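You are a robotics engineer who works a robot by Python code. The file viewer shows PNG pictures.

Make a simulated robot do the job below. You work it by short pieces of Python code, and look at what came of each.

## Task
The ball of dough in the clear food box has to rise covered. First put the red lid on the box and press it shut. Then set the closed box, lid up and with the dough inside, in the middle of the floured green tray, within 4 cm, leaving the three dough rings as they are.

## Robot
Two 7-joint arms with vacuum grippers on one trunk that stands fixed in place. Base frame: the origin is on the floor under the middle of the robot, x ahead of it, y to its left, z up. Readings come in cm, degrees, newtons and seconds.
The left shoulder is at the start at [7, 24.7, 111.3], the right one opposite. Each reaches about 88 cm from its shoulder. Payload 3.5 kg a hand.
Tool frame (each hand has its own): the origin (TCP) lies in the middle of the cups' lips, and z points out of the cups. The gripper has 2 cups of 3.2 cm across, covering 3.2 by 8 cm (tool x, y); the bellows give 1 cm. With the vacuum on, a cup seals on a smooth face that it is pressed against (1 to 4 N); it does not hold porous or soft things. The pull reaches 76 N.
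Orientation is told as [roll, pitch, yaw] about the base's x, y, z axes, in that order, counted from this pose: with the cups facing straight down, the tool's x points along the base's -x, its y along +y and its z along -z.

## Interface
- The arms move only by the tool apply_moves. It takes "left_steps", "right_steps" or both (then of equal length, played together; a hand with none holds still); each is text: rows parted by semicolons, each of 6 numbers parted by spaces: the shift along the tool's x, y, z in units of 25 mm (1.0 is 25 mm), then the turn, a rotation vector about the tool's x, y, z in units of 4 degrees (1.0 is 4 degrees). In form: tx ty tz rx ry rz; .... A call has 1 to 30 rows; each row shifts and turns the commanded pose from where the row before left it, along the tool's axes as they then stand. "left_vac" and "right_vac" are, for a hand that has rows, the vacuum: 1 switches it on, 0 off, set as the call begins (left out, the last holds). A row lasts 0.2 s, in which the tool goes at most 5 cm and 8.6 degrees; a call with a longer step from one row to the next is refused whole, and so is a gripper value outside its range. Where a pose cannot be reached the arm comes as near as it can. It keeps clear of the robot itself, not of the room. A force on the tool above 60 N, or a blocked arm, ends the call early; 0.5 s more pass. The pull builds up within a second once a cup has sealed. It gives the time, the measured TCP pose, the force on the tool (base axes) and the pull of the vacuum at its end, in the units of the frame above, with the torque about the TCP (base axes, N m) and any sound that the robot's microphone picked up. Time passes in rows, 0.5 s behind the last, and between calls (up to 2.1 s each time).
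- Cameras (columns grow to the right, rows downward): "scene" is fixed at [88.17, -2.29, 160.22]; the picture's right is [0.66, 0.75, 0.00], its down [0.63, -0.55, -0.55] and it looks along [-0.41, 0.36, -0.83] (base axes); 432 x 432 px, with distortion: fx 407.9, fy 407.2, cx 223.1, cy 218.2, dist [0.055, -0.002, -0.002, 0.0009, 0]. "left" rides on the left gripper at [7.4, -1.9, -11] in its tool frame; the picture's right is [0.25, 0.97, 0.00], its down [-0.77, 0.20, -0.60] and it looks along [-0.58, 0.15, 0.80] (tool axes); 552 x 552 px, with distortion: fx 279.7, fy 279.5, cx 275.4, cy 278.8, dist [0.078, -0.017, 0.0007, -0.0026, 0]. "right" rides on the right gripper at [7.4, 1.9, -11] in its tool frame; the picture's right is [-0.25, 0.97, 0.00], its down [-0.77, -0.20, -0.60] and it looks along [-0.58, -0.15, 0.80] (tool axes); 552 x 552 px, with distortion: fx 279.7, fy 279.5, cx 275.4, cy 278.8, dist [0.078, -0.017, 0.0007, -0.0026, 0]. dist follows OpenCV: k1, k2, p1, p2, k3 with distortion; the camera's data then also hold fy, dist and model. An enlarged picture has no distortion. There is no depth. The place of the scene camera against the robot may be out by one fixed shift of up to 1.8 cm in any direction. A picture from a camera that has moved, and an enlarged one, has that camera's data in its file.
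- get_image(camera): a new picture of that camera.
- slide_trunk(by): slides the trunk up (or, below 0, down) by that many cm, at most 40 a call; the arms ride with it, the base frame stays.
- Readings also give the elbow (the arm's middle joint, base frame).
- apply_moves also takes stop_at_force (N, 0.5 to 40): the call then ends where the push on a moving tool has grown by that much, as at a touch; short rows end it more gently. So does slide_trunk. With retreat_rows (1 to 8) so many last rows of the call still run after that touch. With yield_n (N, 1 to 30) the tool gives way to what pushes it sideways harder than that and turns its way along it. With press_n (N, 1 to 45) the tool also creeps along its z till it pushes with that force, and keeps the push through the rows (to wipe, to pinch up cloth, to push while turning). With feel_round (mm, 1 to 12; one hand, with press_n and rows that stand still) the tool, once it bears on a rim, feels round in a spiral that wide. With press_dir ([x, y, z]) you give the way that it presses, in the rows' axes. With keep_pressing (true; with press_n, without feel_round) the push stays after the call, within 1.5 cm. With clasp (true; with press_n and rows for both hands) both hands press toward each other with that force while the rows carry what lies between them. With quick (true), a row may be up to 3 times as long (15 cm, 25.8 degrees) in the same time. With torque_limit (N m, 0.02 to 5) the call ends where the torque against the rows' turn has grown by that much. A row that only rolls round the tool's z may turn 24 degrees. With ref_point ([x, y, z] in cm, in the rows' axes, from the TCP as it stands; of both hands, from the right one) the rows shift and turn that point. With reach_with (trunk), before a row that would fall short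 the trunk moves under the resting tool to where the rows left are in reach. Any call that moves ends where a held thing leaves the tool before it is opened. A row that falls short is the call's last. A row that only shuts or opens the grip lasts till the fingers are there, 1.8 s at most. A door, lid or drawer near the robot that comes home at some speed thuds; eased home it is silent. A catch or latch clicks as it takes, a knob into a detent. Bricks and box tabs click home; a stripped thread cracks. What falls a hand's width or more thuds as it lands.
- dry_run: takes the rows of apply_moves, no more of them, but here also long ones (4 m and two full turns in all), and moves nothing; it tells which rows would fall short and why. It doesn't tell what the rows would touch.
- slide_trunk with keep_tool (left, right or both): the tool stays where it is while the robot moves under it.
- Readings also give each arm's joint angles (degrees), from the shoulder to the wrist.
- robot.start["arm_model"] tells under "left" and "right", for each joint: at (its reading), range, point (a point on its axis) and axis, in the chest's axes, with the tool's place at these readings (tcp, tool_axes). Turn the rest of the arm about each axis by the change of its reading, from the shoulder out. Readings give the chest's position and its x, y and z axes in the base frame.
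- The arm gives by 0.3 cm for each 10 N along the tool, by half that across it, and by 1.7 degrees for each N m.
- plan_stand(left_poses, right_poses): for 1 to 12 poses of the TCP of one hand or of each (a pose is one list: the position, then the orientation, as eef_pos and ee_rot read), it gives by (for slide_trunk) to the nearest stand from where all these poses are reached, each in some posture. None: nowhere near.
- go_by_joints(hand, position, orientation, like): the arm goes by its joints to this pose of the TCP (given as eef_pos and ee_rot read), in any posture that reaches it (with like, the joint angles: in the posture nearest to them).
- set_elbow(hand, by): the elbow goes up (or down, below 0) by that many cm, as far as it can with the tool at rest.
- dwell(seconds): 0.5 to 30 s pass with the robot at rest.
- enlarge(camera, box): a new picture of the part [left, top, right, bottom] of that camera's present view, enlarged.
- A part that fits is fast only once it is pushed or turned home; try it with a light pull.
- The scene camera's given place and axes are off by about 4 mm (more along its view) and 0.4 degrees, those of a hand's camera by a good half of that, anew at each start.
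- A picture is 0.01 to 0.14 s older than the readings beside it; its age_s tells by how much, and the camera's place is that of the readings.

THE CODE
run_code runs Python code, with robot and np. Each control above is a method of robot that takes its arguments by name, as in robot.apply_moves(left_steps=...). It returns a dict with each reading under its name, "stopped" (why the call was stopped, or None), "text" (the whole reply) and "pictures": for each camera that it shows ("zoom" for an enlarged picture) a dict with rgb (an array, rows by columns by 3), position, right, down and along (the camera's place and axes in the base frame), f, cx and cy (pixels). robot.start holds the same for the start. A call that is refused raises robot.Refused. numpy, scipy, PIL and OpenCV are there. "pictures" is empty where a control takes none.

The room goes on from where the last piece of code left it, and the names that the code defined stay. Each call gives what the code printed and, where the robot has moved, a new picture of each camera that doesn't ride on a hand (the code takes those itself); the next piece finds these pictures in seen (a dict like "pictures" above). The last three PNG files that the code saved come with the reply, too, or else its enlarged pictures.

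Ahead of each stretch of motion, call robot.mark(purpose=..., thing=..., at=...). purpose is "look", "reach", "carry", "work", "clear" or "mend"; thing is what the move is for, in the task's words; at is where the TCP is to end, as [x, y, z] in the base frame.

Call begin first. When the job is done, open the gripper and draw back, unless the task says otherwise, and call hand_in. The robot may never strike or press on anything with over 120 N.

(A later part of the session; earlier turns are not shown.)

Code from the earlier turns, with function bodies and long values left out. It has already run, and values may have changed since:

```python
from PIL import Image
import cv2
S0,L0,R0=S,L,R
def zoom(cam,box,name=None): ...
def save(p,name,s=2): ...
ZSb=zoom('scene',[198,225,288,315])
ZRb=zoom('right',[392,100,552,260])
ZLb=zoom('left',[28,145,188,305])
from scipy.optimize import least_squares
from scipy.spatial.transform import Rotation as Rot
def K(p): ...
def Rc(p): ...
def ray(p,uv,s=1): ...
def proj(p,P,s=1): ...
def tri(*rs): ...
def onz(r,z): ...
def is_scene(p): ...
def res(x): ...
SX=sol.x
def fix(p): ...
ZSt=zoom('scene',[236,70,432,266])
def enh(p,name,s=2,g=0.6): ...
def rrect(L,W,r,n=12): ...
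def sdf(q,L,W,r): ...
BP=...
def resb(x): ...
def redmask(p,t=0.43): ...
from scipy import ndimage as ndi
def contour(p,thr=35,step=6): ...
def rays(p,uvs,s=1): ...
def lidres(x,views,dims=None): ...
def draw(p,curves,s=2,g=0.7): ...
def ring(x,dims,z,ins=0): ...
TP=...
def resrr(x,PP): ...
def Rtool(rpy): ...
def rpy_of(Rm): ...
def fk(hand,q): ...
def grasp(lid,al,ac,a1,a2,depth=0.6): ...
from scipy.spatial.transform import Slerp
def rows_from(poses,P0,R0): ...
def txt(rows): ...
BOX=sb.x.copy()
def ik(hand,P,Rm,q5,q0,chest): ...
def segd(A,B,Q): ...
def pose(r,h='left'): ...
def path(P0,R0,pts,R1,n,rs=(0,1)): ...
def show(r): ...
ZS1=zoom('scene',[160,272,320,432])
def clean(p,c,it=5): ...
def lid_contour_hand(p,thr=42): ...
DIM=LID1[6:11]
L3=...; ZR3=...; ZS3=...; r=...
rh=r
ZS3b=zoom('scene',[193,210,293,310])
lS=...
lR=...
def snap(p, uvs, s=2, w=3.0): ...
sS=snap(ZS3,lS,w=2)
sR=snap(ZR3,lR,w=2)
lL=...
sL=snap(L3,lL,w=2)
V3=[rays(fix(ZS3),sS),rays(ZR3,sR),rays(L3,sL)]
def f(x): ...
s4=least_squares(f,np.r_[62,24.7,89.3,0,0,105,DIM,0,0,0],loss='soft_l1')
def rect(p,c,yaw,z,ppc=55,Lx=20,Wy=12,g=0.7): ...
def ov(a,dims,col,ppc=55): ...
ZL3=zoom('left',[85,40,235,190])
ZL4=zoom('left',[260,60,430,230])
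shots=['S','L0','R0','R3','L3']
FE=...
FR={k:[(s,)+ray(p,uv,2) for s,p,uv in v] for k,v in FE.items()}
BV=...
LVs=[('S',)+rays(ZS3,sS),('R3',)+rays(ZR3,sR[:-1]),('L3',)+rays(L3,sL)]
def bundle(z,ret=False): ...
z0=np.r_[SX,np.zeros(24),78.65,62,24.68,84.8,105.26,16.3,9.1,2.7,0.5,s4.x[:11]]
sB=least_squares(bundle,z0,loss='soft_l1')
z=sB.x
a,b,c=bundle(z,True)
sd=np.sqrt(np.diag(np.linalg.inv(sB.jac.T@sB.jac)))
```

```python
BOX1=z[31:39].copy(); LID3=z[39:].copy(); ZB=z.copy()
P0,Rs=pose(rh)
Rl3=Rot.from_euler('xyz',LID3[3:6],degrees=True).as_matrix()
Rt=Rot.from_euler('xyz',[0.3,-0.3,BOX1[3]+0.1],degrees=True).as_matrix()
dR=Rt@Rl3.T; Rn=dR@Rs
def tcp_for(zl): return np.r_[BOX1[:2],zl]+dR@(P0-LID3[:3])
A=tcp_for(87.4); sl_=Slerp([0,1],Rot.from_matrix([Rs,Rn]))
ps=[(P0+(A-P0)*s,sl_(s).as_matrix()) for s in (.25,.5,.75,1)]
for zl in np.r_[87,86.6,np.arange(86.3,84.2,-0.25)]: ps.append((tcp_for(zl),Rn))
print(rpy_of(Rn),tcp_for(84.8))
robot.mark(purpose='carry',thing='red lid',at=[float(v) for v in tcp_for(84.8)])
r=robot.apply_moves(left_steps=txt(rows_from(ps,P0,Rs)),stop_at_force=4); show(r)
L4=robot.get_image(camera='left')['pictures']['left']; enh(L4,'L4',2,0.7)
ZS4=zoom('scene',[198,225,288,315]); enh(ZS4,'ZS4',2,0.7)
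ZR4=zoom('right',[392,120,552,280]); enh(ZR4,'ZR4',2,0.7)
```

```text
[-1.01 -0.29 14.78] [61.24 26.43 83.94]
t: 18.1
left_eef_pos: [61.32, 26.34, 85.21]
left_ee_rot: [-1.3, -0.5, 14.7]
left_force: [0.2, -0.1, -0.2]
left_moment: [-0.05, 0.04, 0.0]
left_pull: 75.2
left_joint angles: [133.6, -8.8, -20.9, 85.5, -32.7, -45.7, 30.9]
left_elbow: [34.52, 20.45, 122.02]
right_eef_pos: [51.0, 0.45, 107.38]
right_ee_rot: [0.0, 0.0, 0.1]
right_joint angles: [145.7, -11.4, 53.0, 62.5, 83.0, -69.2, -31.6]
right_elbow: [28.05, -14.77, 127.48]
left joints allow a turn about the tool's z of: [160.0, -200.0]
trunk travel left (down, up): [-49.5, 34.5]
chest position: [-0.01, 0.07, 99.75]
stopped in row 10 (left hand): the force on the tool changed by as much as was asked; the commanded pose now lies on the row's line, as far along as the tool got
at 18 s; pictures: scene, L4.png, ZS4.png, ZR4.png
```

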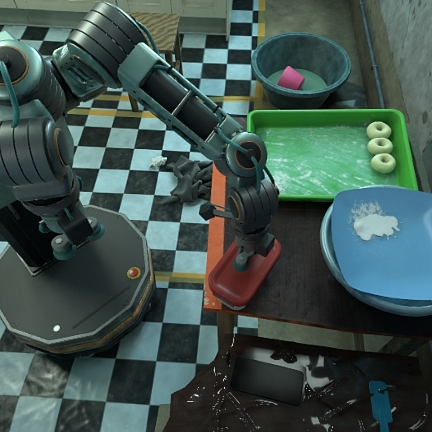

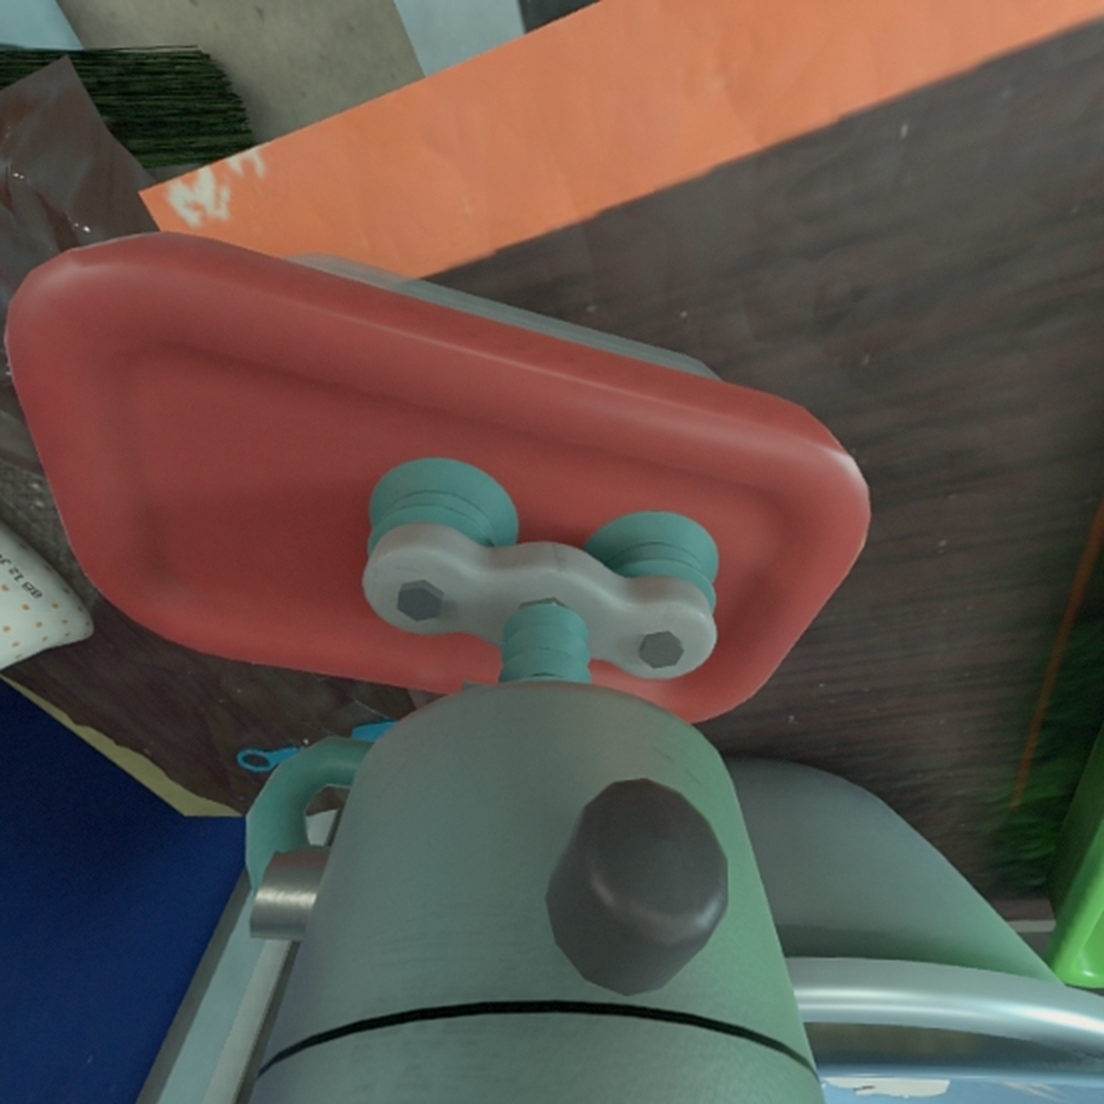

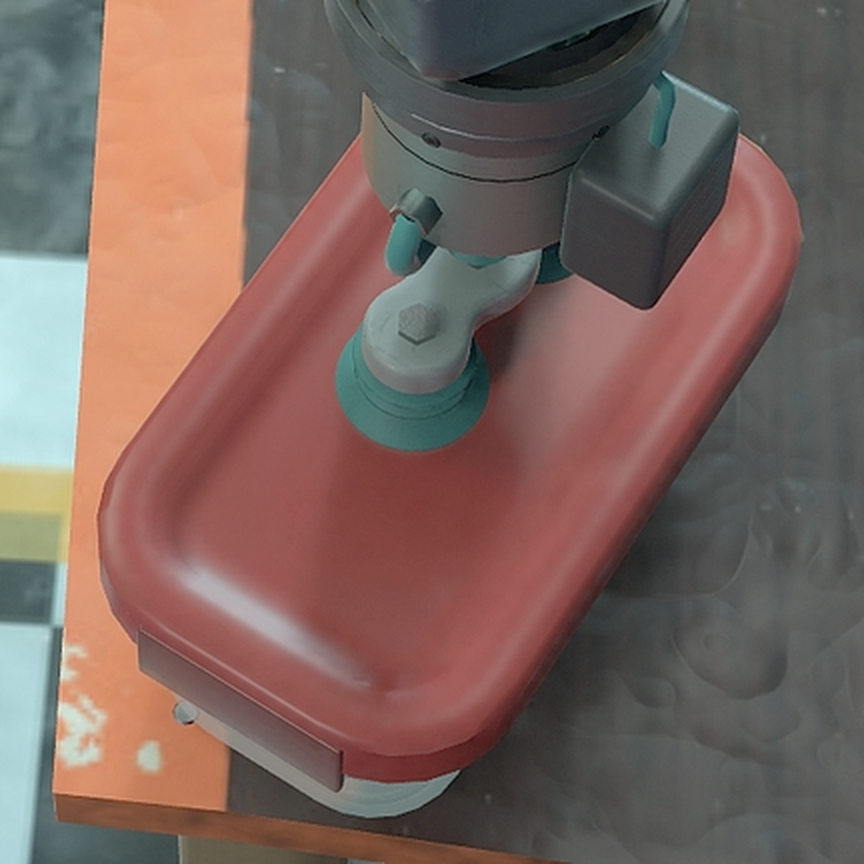

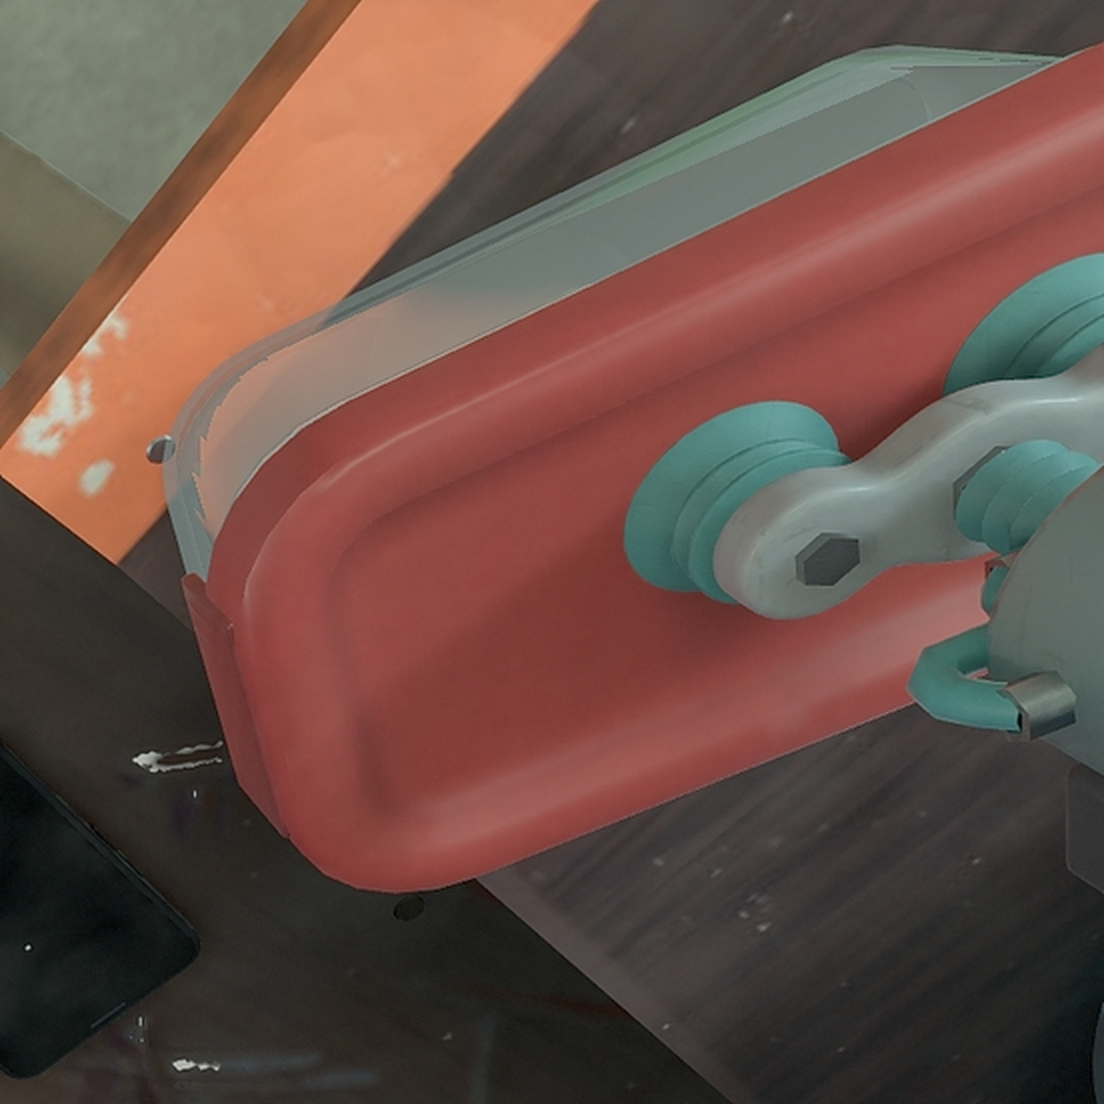

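```python
rt_=r
def corr(p,s):
    i=shots.index(s); q=dict(p); q['position']=np.array(p['position'])+ZB[6*i:6*i+3]
    rr=Rot.from_rotvec(np.radians(ZB[6*i+3:6*i+6]))
    for k in('right','down','along'): q[k]=rr.apply(np.array(p[k],float))
    return q
def asR3(p):
    q=dict(p)
    for k in('position','right','down','along'): q[k]=ZR3[k]
    return corr(q,'R3')
# carry the earlier silhouette points along with the lid, snap them anew, refit
def silpts(x,o,V):
    c=x[:3]; Rm=Rot.from_euler('xyz',x[3:6],degrees=True).as_matrix(); L,W,r_,h,b=x[6:11]
    o2=(o-c)@Rm; V2=V@Rm; best=[]
    zs=[-b,-h]; Q=[np.c_[o2[:2]+V2[:,:2]*((zz-o2[2])/V2[:,2])[:,None],np.full(len(V),zz)] for zz in zs]
    d=np.array([sdf(q[:,:2],L,W,r_) for q in Q]); return np.array([Q[k][i] for i,k in enumerate(d.argmin(0))])
QS=silpts(LID3,*rays(corr(ZS3,'S'),sS)); QR=silpts(LID3,*rays(corr(ZR3,'R3'),sR[:-1]))
def fitlid(pS,pR,x0):
    x=np.array(x0,float); pS=corr(pS,'S'); pR=asR3(pR)
    for w in (5,2.5):
        Rm=Rot.from_euler('xyz',x[3:6],degrees=True).as_matrix(); V=[]
        for p,Q in((pS,QS),(pR,QR)):
            uv=proj(p,Q@Rm.T+x[:3]); n=p['rgb'].shape[0]; uv=uv[(uv>5).all(1)&(uv<n-6).all(1)]
            V.append(rays(p,snap(p,uv,1,w)))
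        s=least_squares(lambda y:lidres(y,V,LID3[6:])/0.02,x,loss='cauchy'); x=s.x
    return x,np.median(np.abs(s.fun))*.02
x4,e=fitlid(ZS4,ZR4,np.r_[BOX1[:2],86.04,0,0,BOX1[3]]); print(x4,e,BOX1)
ub=np.array([np.cos(np.radians(BOX1[3])),np.sin(np.radians(BOX1[3])),0]); vb=np.array([-ub[1],ub[0],0])
print('along',(x4[:3]-BOX1[:3])@ub,'across',(x4[:3]-BOX1[:3])@vb)
enh(zoom('right',[410,160,480,230]),'a',2,0.7)
```

```text
[ 62.25  24.7   86.18   0.18  -0.06 105.09] 0.005157119594746281 [ 62.15  24.68  84.57 104.92  16.17   9.     2.62   0.48]
along -0.0033941455697562442 across -0.09987939430732018
at 18 s; pictures: a.png
```

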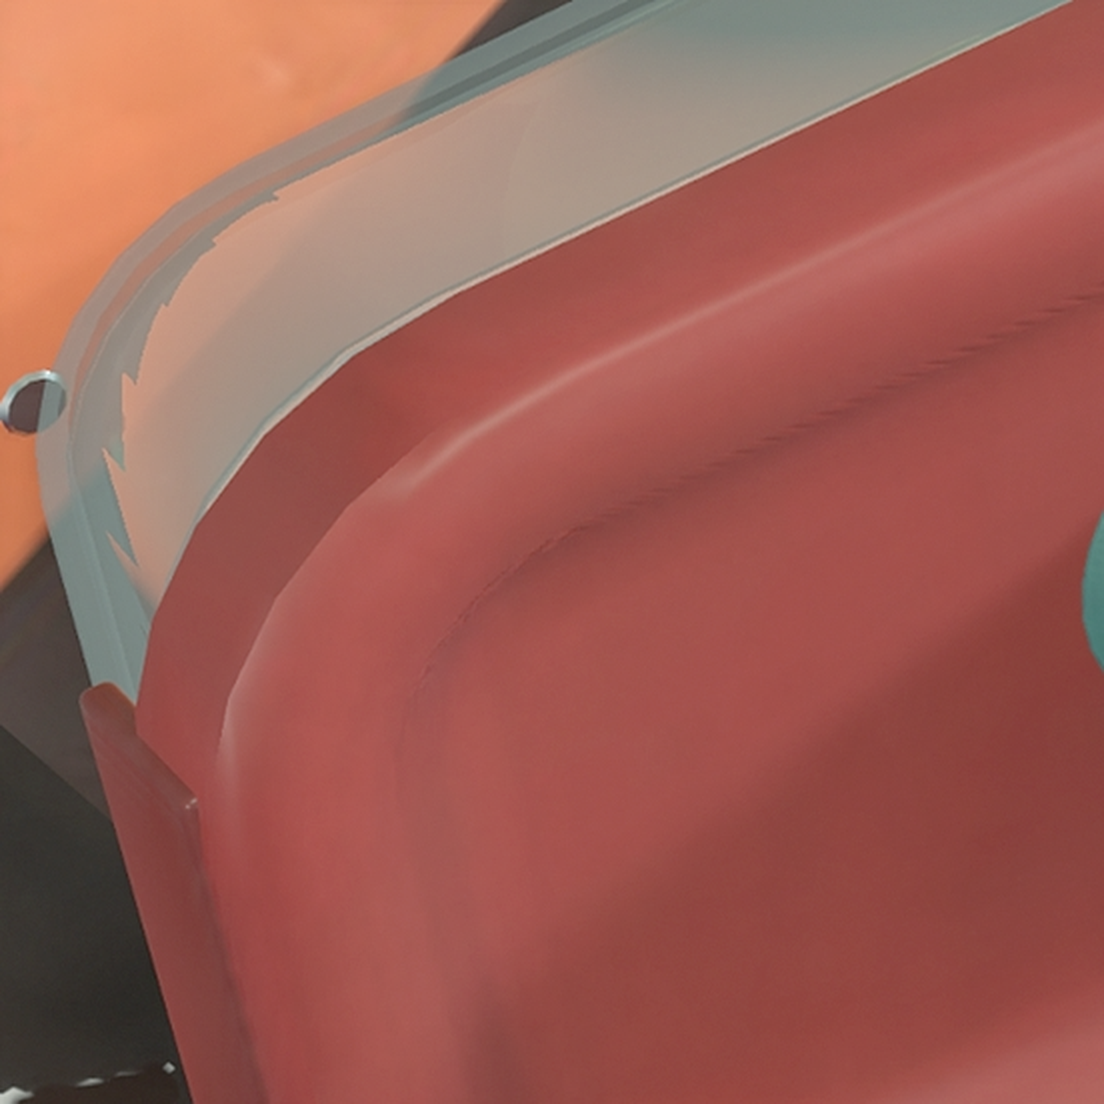

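```python
P0,Rs=pose(rt_)
Rn=Rot.from_euler('z',-0.1,degrees=True).as_matrix()@Rs
A=P0+0.11*vb
ps=[(A,Rn)]+[(A-[0,0,0.2*k],Rn) for k in range(1,9)]
robot.mark(purpose='work',thing='red lid',at=[float(v) for v in A-[0,0,1.2]])
r=robot.apply_moves(left_steps=txt(rows_from(ps,P0,Rs)),stop_at_force=10); show(r)
ZS5=zoom('scene',[198,225,288,315]); enh(ZS5,'ZS4',2,0.7)
ZR5=zoom('right',[392,120,552,280]); enh(ZR5,'ZR4',2,0.7)
x5,e=fitlid(ZS5,ZR5,np.r_[x4[:3]+pose(r)[0]-P0,x4[3:]]); print(x5,e)
print('along',(x5[:3]-BOX1[:3])@ub,'across',(x5[:3]-BOX1[:3])@vb)
```

```text
t: 20.5
left_eef_pos: [61.18, 26.36, 84.4]
left_ee_rot: [-1.3, -0.8, 14.7]
left_force: [-1.0, 0.1, 3.1]
left_moment: [-0.03, -0.04, -0.04]
left_pull: 75.4
left_joint angles: [132.9, -9.1, -21.0, 86.1, -32.2, -44.3, 30.5]
left_elbow: [34.7, 20.21, 121.76]
right_eef_pos: [50.85, 0.54, 107.39]
right_ee_rot: [0.0, 0.0, 0.1]
right_joint angles: [145.7, -11.4, 53.0, 62.6, 83.0, -69.2, -31.6]
right_elbow: [28.05, -14.77, 127.48]
left joints allow a turn about the tool's z of: [150.0, -200.0]
trunk travel left (down, up): [-49.5, 34.5]
chest position: [0.05, 0.01, 99.78]
stopped in row 9 (left hand): the force on the tool changed by as much as was asked; the commanded pose now lies on the row's line, as far along as the tool got
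[ 62.16  24.65  85.34  -0.11  -0.05 105.09] 0.006547471467404975
along -0.023647286673184005 across -0.0029368688577532565
at 20 s; pictures: scene, ZS4.png, ZR4.png
```

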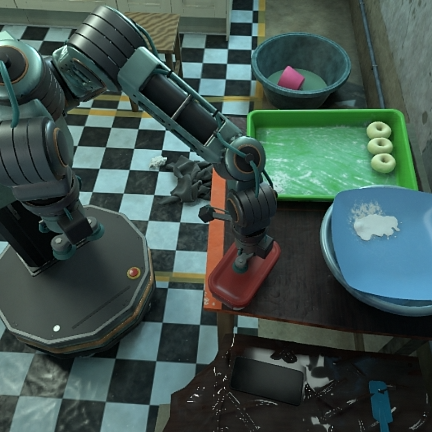

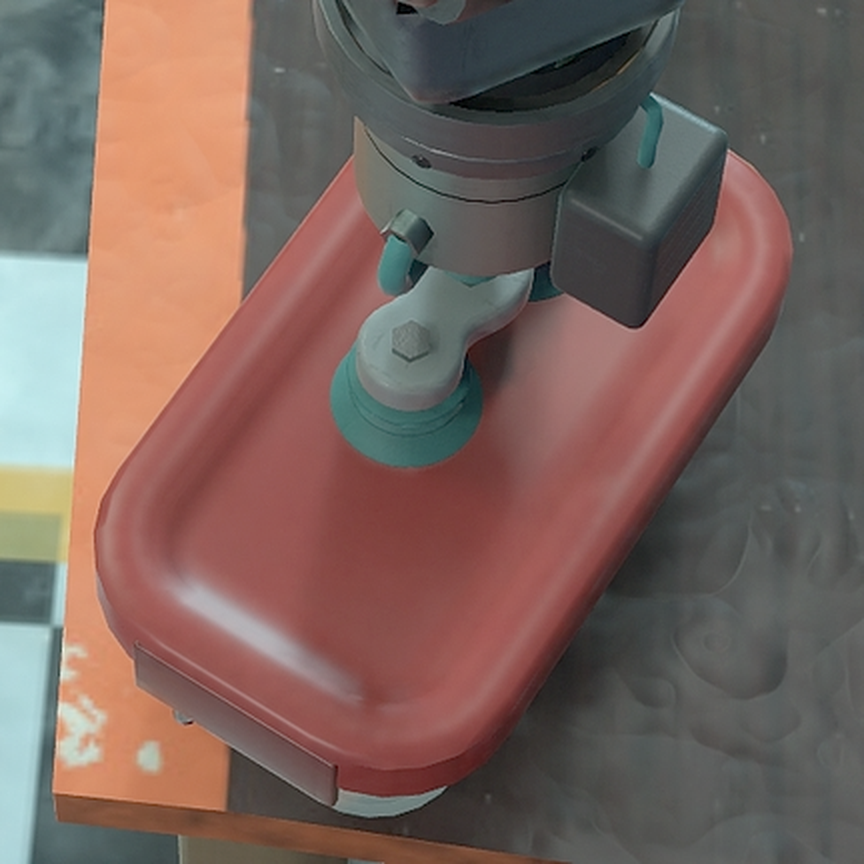

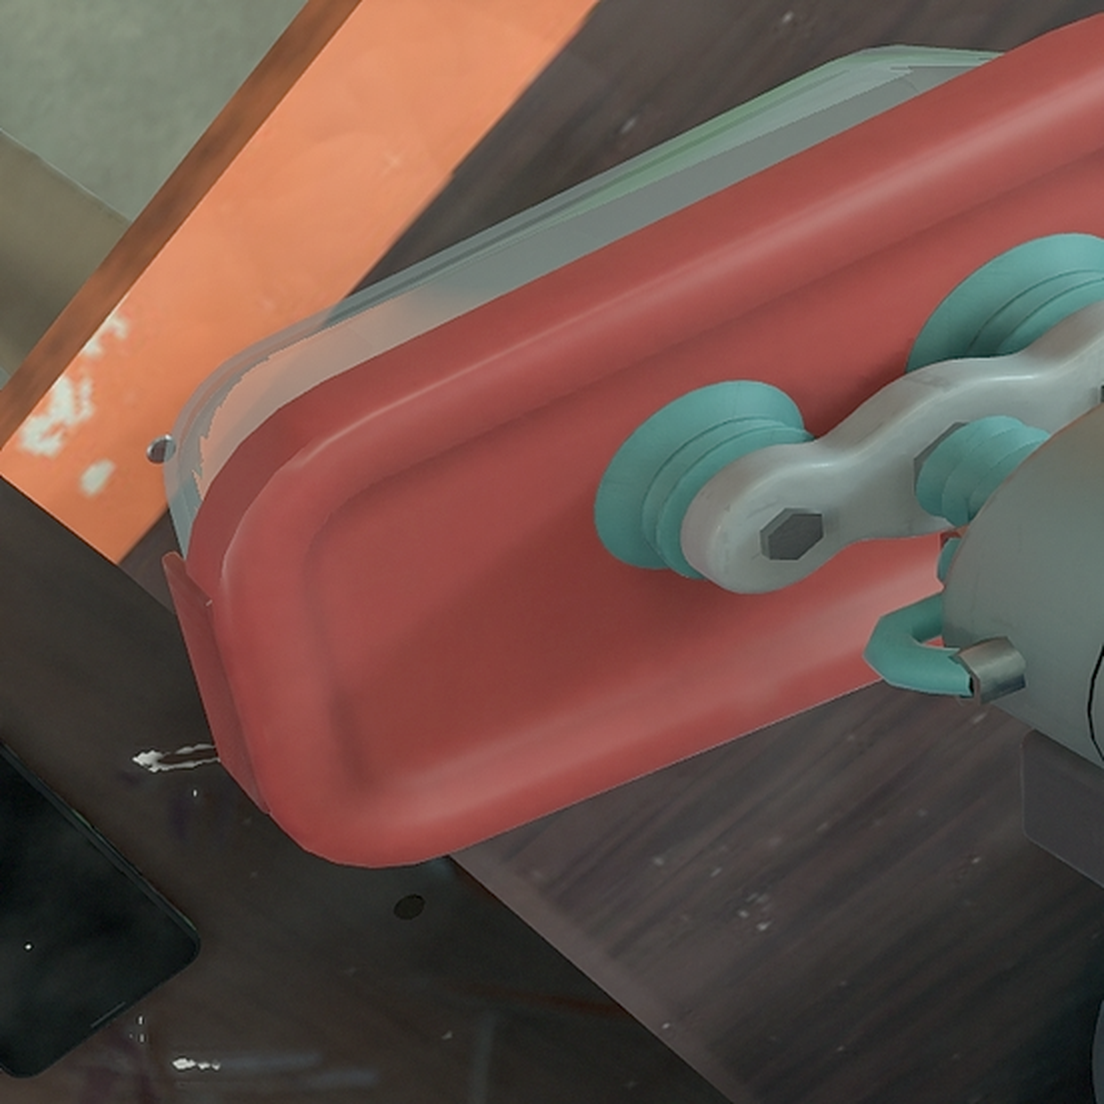

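```python
P0,Rs=pose(r)
robot.mark(purpose='work',thing='red lid',at=[float(v) for v in P0-[0,0,0.4]])
r=robot.apply_moves(left_steps=txt(np.zeros((9,6))),press_n=35); show(r)
ZS6=zoom('scene',[198,225,288,315]); enh(ZS6,'ZS4',2,0.7)
ZR6=zoom('right',[392,120,552,280]); enh(ZR6,'ZR4',2,0.7)
x6,e=fitlid(ZS6,ZR6,np.r_[x5[:3]+pose(r)[0]-P0,x5[3:]]); print(x6,e)
print('along',(x6[:3]-BOX1[:3])@ub,'across',(x6[:3]-BOX1[:3])@vb)
```

```text
t: 22.4
left_eef_pos: [61.09, 26.36, 83.9]
left_ee_rot: [-1.3, -0.9, 14.7]
left_force: [-0.5, 2.2, 31.7]
left_mean force: [0.36, 1.13, 25.26]
left_moment: [-0.04, 0.02, -0.01]
left_pull: 75.6
left_joint angles: [132.0, -8.9, -20.9, 85.8, -31.8, -43.7, 30.3]
left_elbow: [35.35, 20.29, 121.65]
right_eef_pos: [50.64, 0.34, 107.66]
right_ee_rot: [0.1, -0.2, 0.0]
right_joint angles: [145.6, -11.3, 53.1, 62.6, 83.0, -69.1, -31.6]
right_elbow: [28.14, -15.06, 127.13]
left joints allow a turn about the tool's z of: [150.0, -200.0]
trunk travel left (down, up): [-49.5, 34.5]
chest position: [-0.26, -0.09, 99.88]
heard: snap
[ 62.06  24.65  85.08  -2.73  -0.06 105.05] 0.019484752810409844
along -0.003286096210395742 across 0.09247752694841388
at 22 s; pictures: scene, ZS4.png, ZR4.png
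```

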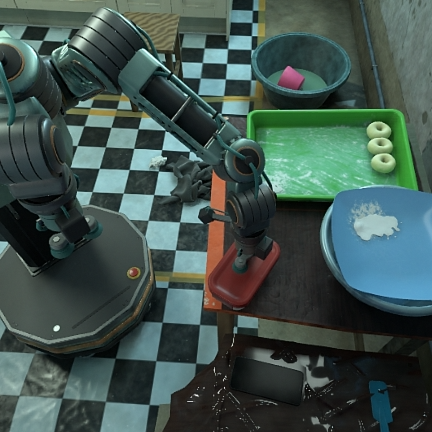

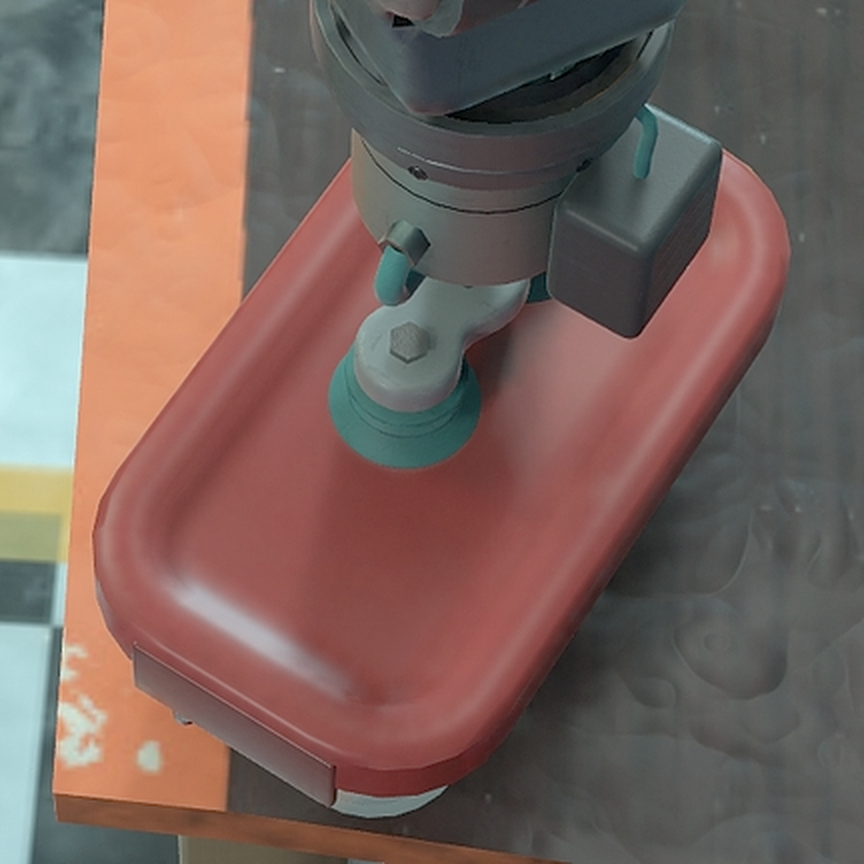

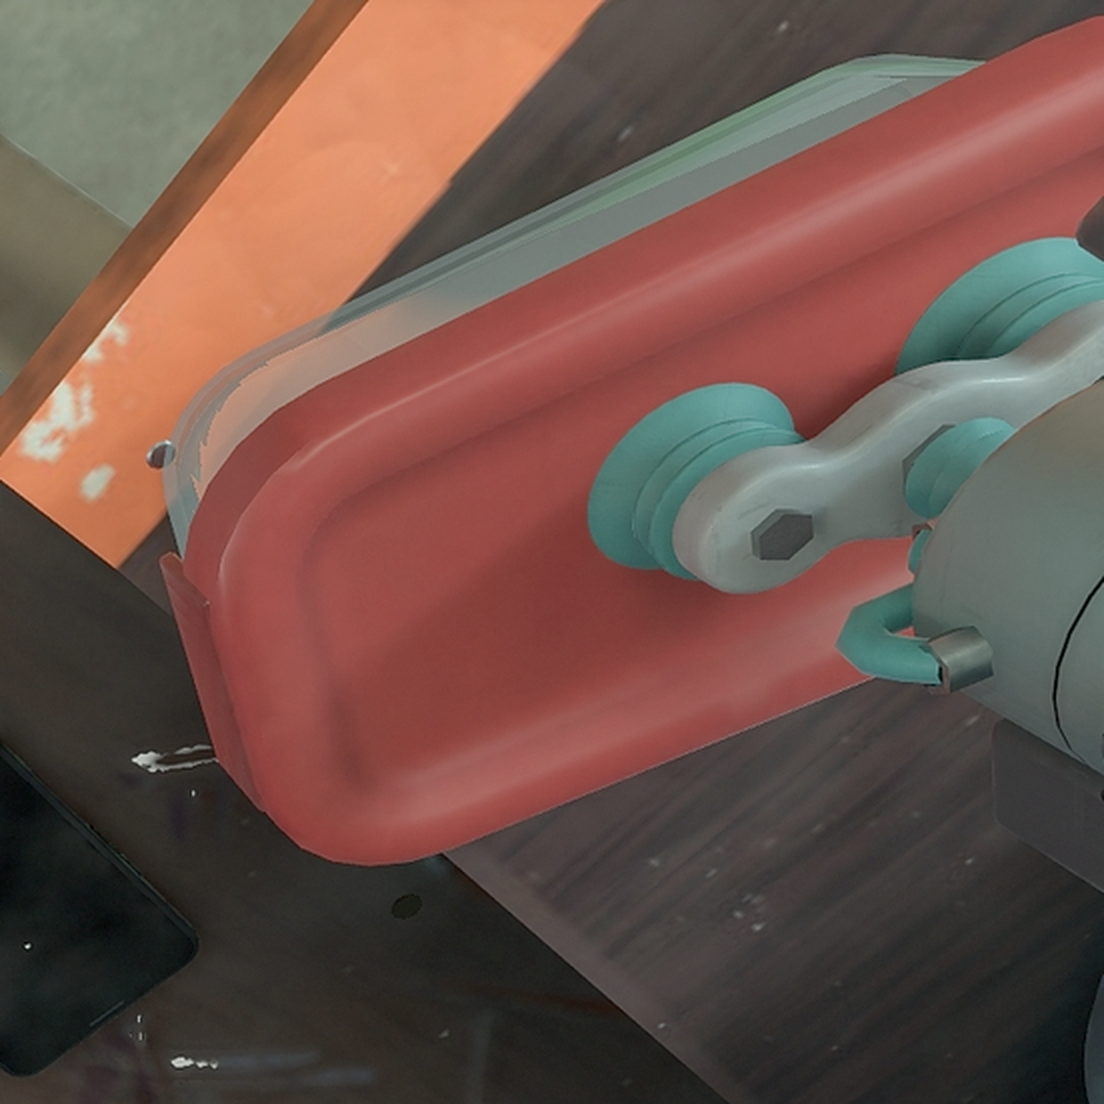

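```python
rp=r
pS=corr(ZSt,'S'); pL=corr(L0,'L0')
TV=[rays(pS,TP[0][2],3),rays(pL,TP[1][2],2)]
f=lambda x:np.r_[lidres(np.r_[x[:3],0,0,x[3:8],0.2],TV)/0.1,(x[7]-0.8)/0.3,(x[6]-3)/1]
st=least_squares(f,[50,62,85.5,48,42,31,3,.8],loss='soft_l1'); print(st.x,(st.fun*.1))
TRAY=st.x; tx=np.r_[TRAY[:3],0,0,TRAY[3]]
cur=[(ring(tx,TRAY[4:],-0.2),(255,0,255)),(ring(np.r_[TRAY[:2],79,0,0,TRAY[3]+90],(16.9,9.7,3),0),(255,0,0))]
Image.fromarray(draw(pS,cur)).save('a.png'); Image.fromarray(draw(pL,cur)).save('b.png')
# basin rim: circle from the scene and hand views
BVb=[rays(corr(S0,'S'),[(998,610),(970,650),(960,700),(968,760),(1000,830),(1060,885),(1130,922),(1200,942),(1270,948),(1130,556),(1180,558)],3),rays(corr(L3,'L3'),[(765,850),(850,850),(930,860),(1010,880),(1070,920),(1098,965)],2)]
def fb(x):
    return np.concatenate([np.linalg.norm(o[:2]+V[:,:2]*((x[2]-o[2])/V[:,2])[:,None]-x[:2],axis=1)-x[3] for o,V in BVb])
sbb=least_squares(fb,[85,50,92,18]); print('basin',sbb.x,np.abs(sbb.fun).max()); BAS=sbb.x
print('floor',tri(ray(pS,(186,757),3),ray(pL,(576,296),2)),tri(ray(pS,(275,766),3),ray(pL,(596,342),2)))
print('board corner',onz(ray(corr(S0,'S'),(1012,580),3),BAS[2]+1))
```

```text
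[51.61 63.32 83.66 46.34 41.01 30.03 -0.19  0.97] [-0.77 -0.39  0.04  0.5  -0.04  0.7   0.07 -0.48 -0.92 -0.96 -0.12 -0.08
  0.    0.04 -0.68 -0.07  0.05  0.08  0.12  0.1  -0.38 -0.17  0.3   0.78
  0.13  0.48  0.01 -0.98  0.13  0.14 -0.09  0.06 -0.32]
basin [79.78 48.49 89.5  14.75] 0.34448373141872324
floor (array([46.5 , 45.98, 79.1 ]), [0.0, 0.0]) (array([49.01, 48.2 , 79.04]), [0.03, 0.03])
board corner [64.41 49.1  90.5 ]
at 22 s; pictures: a.png, b.png
```

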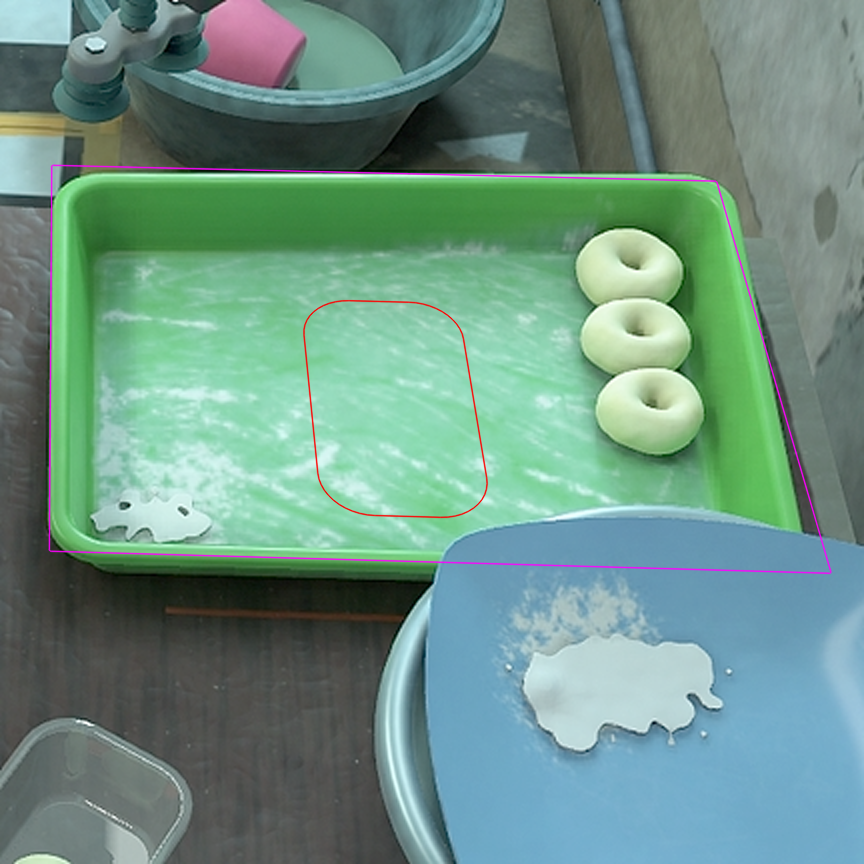

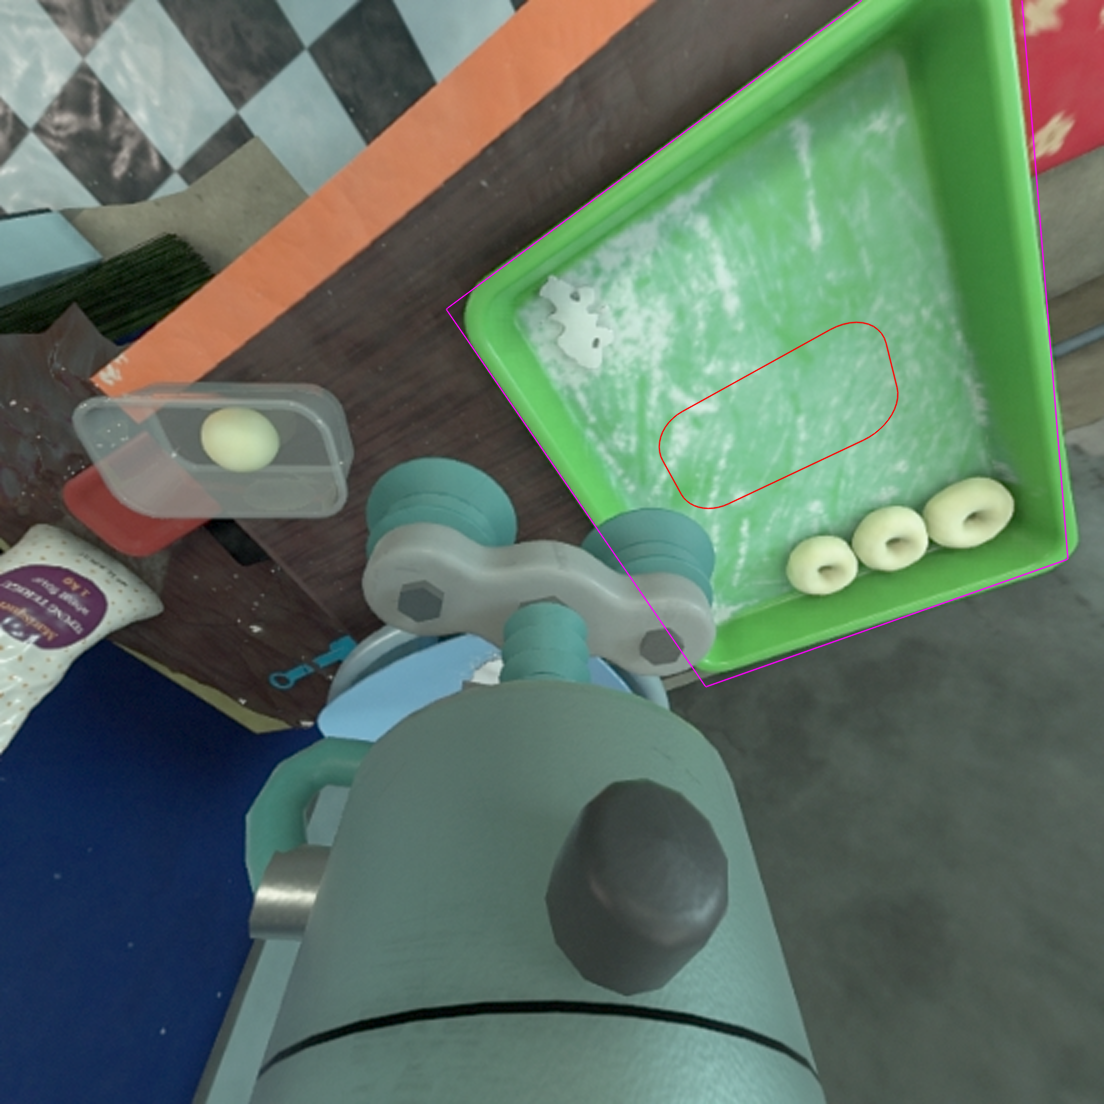

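```python
f=lambda x:np.r_[lidres(np.r_[x[:10],0.2],TV)/0.1,(x[9]-0.8)/0.3,(x[8]-3)/1]
st2=least_squares(f,[50,62,85.5,0,0,48,42,31,3,.8],loss='soft_l1'); print(st2.x,(st2.fun*.1))
for k,a,b in [('near corner',(100,808),(478,312)),('far corner',(1075,285),(1064,552)),('streak end',(322,488),(816,246)),('streak2',(345,596),(733,310)),('streak3',(498,672),(714,409)),('spot',(218,405),(880,122)),('streak1 start',(165,474),(800,130)),('far mark',(720,372),(978,400))]:
    print(k,*tri(ray(pS,a,3),ray(pL,b,2)))
for zz,nm in((79.0,'a'),(84.5,'b')):
    Image.fromarray(np.hstack([ov(rect(p,TRAY,TRAY[3],zz,16,50,40,1.0),(41,30,2),(255,0,255),16) for p in(pS,pL)])).save(nm+'.png')
```

```text
[51.85 63.2  82.57  3.44 -2.47 46.33 41.02 30.98  2.81  0.8 ] [ 0.11 -0.04 -0.2  -0.34  0.07  0.34  0.   -0.28 -0.52  0.04 -0.03 -0.03
  0.05  0.09 -0.17 -0.17 -0.07 -0.    0.06  0.07 -0.12 -0.06  0.12  0.24
  0.35 -0.08 -0.    0.06  0.03  0.14 -0.03  0.   -0.02]
near corner [48.08 39.89 82.78] [0.15, 0.15]
far corner [54.93 89.21 82.32] [0.01, 0.01]
streak end [40.13 60.05 78.94] [0.06, 0.06]
streak2 [44.76 56.64 78.82] [0.01, 0.01]
streak3 [51.46 58.32 78.84] [0.1, 0.1]
spot [33.97 60.18 79.02] [0.07, 0.07]
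streak1 start [35.23 56.   78.81] [0.04, 0.04]
far mark [46.47 77.62 78.47] [0.31, 0.31]
at 22 s; pictures: a.png, b.png
```

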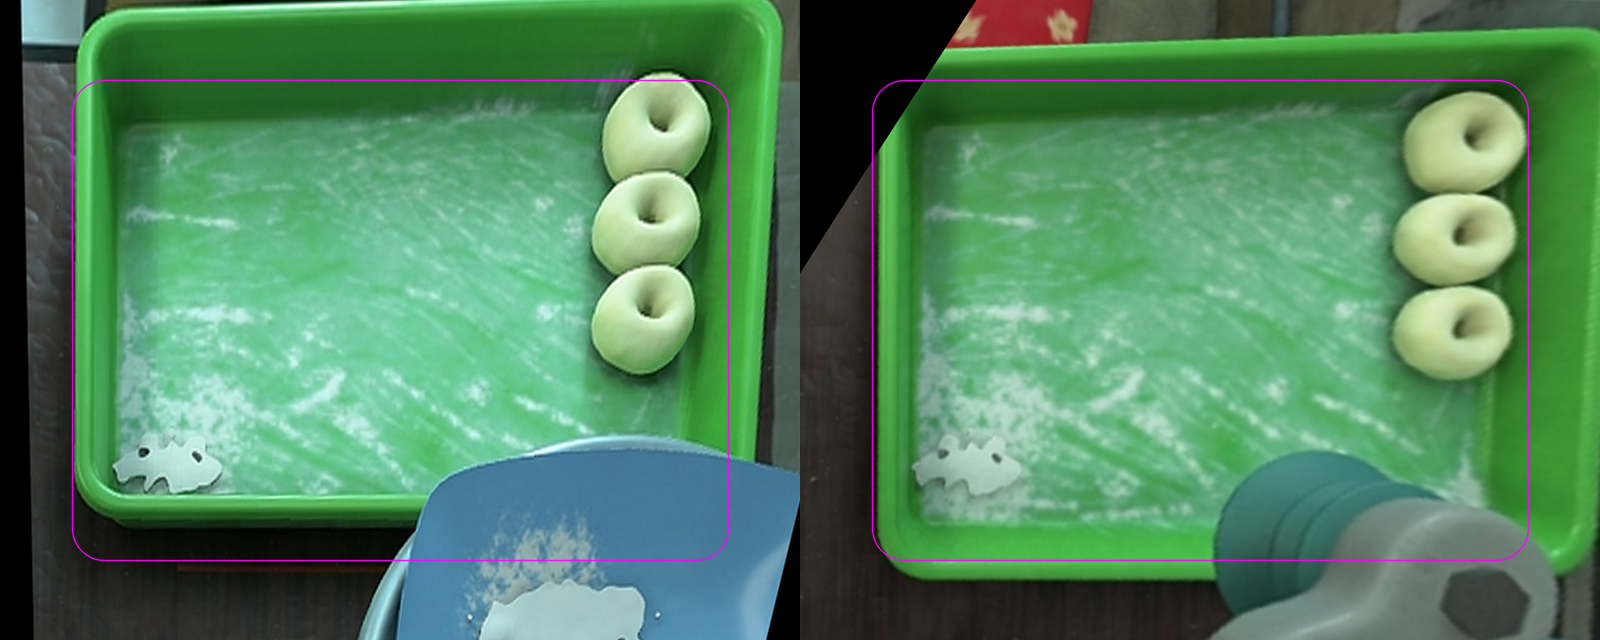

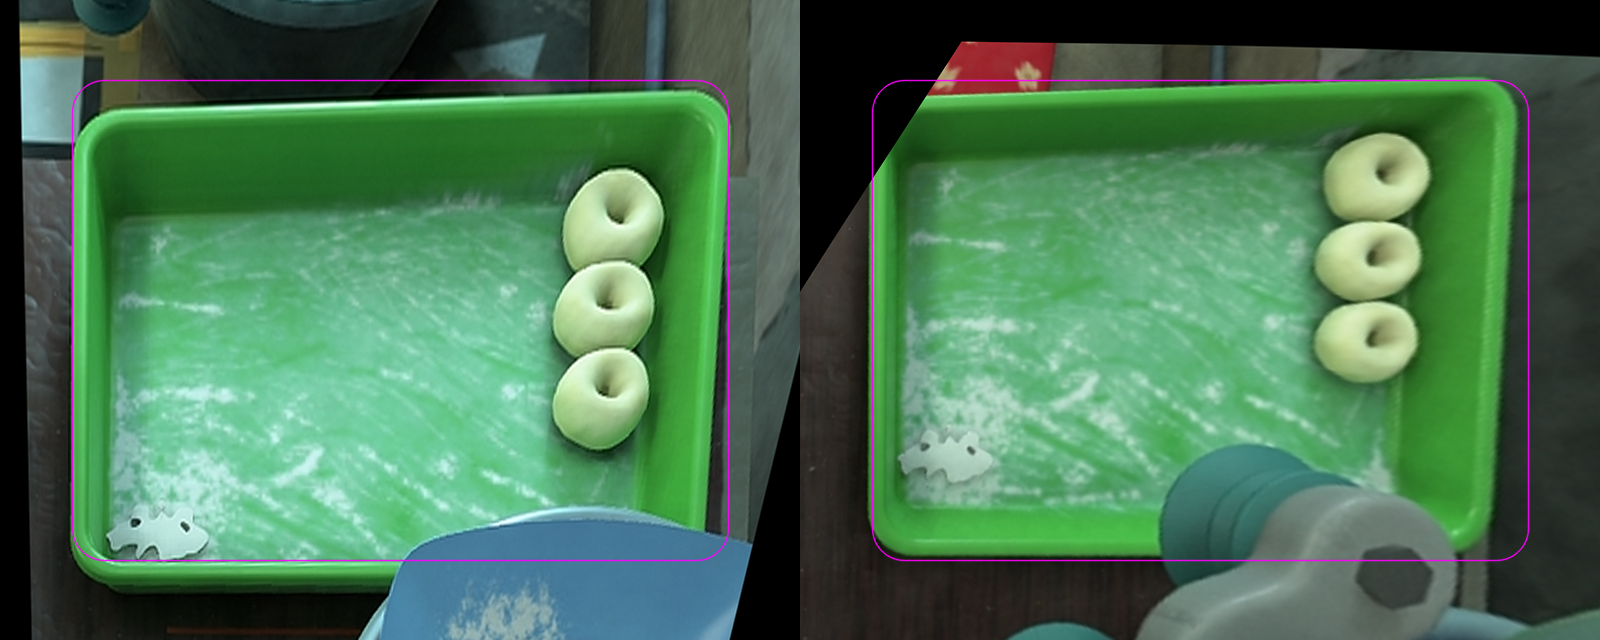

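```python
P0,Rs=pose(rp)
ps=[(P0+[0,0,d],Rs) for d in (0.5,1.1,1.7,2.3,3.0,3.7,4.3)]
robot.mark(purpose='work',thing='red lid on the box (light pull)',at=[float(v) for v in P0+[0,0,3.3]])
r=robot.apply_moves(left_steps=txt(rows_from(ps,P0,Rs))); show(r)
ZS7=zoom('scene',[198,225,288,315]); enh(ZS7,'ZS4',2,0.7)
ZR7=zoom('right',[392,120,552,280]); enh(ZR7,'ZR4',2,0.7)
L7=robot.get_image(camera='left')['pictures']['left']; enh(L7,'L4',2,0.7)
```

```text
t: 24.2
left_eef_pos: [61.24, 26.33, 86.67]
left_ee_rot: [-1.2, -0.2, 14.7]
left_force: [-0.5, 0.4, -1.5]
left_moment: [0.04, 0.03, 0.01]
left_pull: 75.5
left_joint angles: [134.9, -8.4, -20.2, 85.0, -32.4, -47.9, 31.1]
left_elbow: [34.2, 20.59, 122.85]
right_eef_pos: [51.01, 0.56, 107.43]
right_ee_rot: [-0.1, 0.0, 0.0]
right_joint angles: [145.7, -11.4, 52.9, 62.5, 83.0, -69.3, -31.7]
right_elbow: [28.09, -15.36, 127.44]
left joints allow a turn about the tool's z of: [160.0, -200.0]
trunk travel left (down, up): [-49.5, 34.5]
chest position: [-0.1, 0.04, 100.0]
at 24 s; pictures: scene, ZS4.png, ZR4.png, L4.png
```

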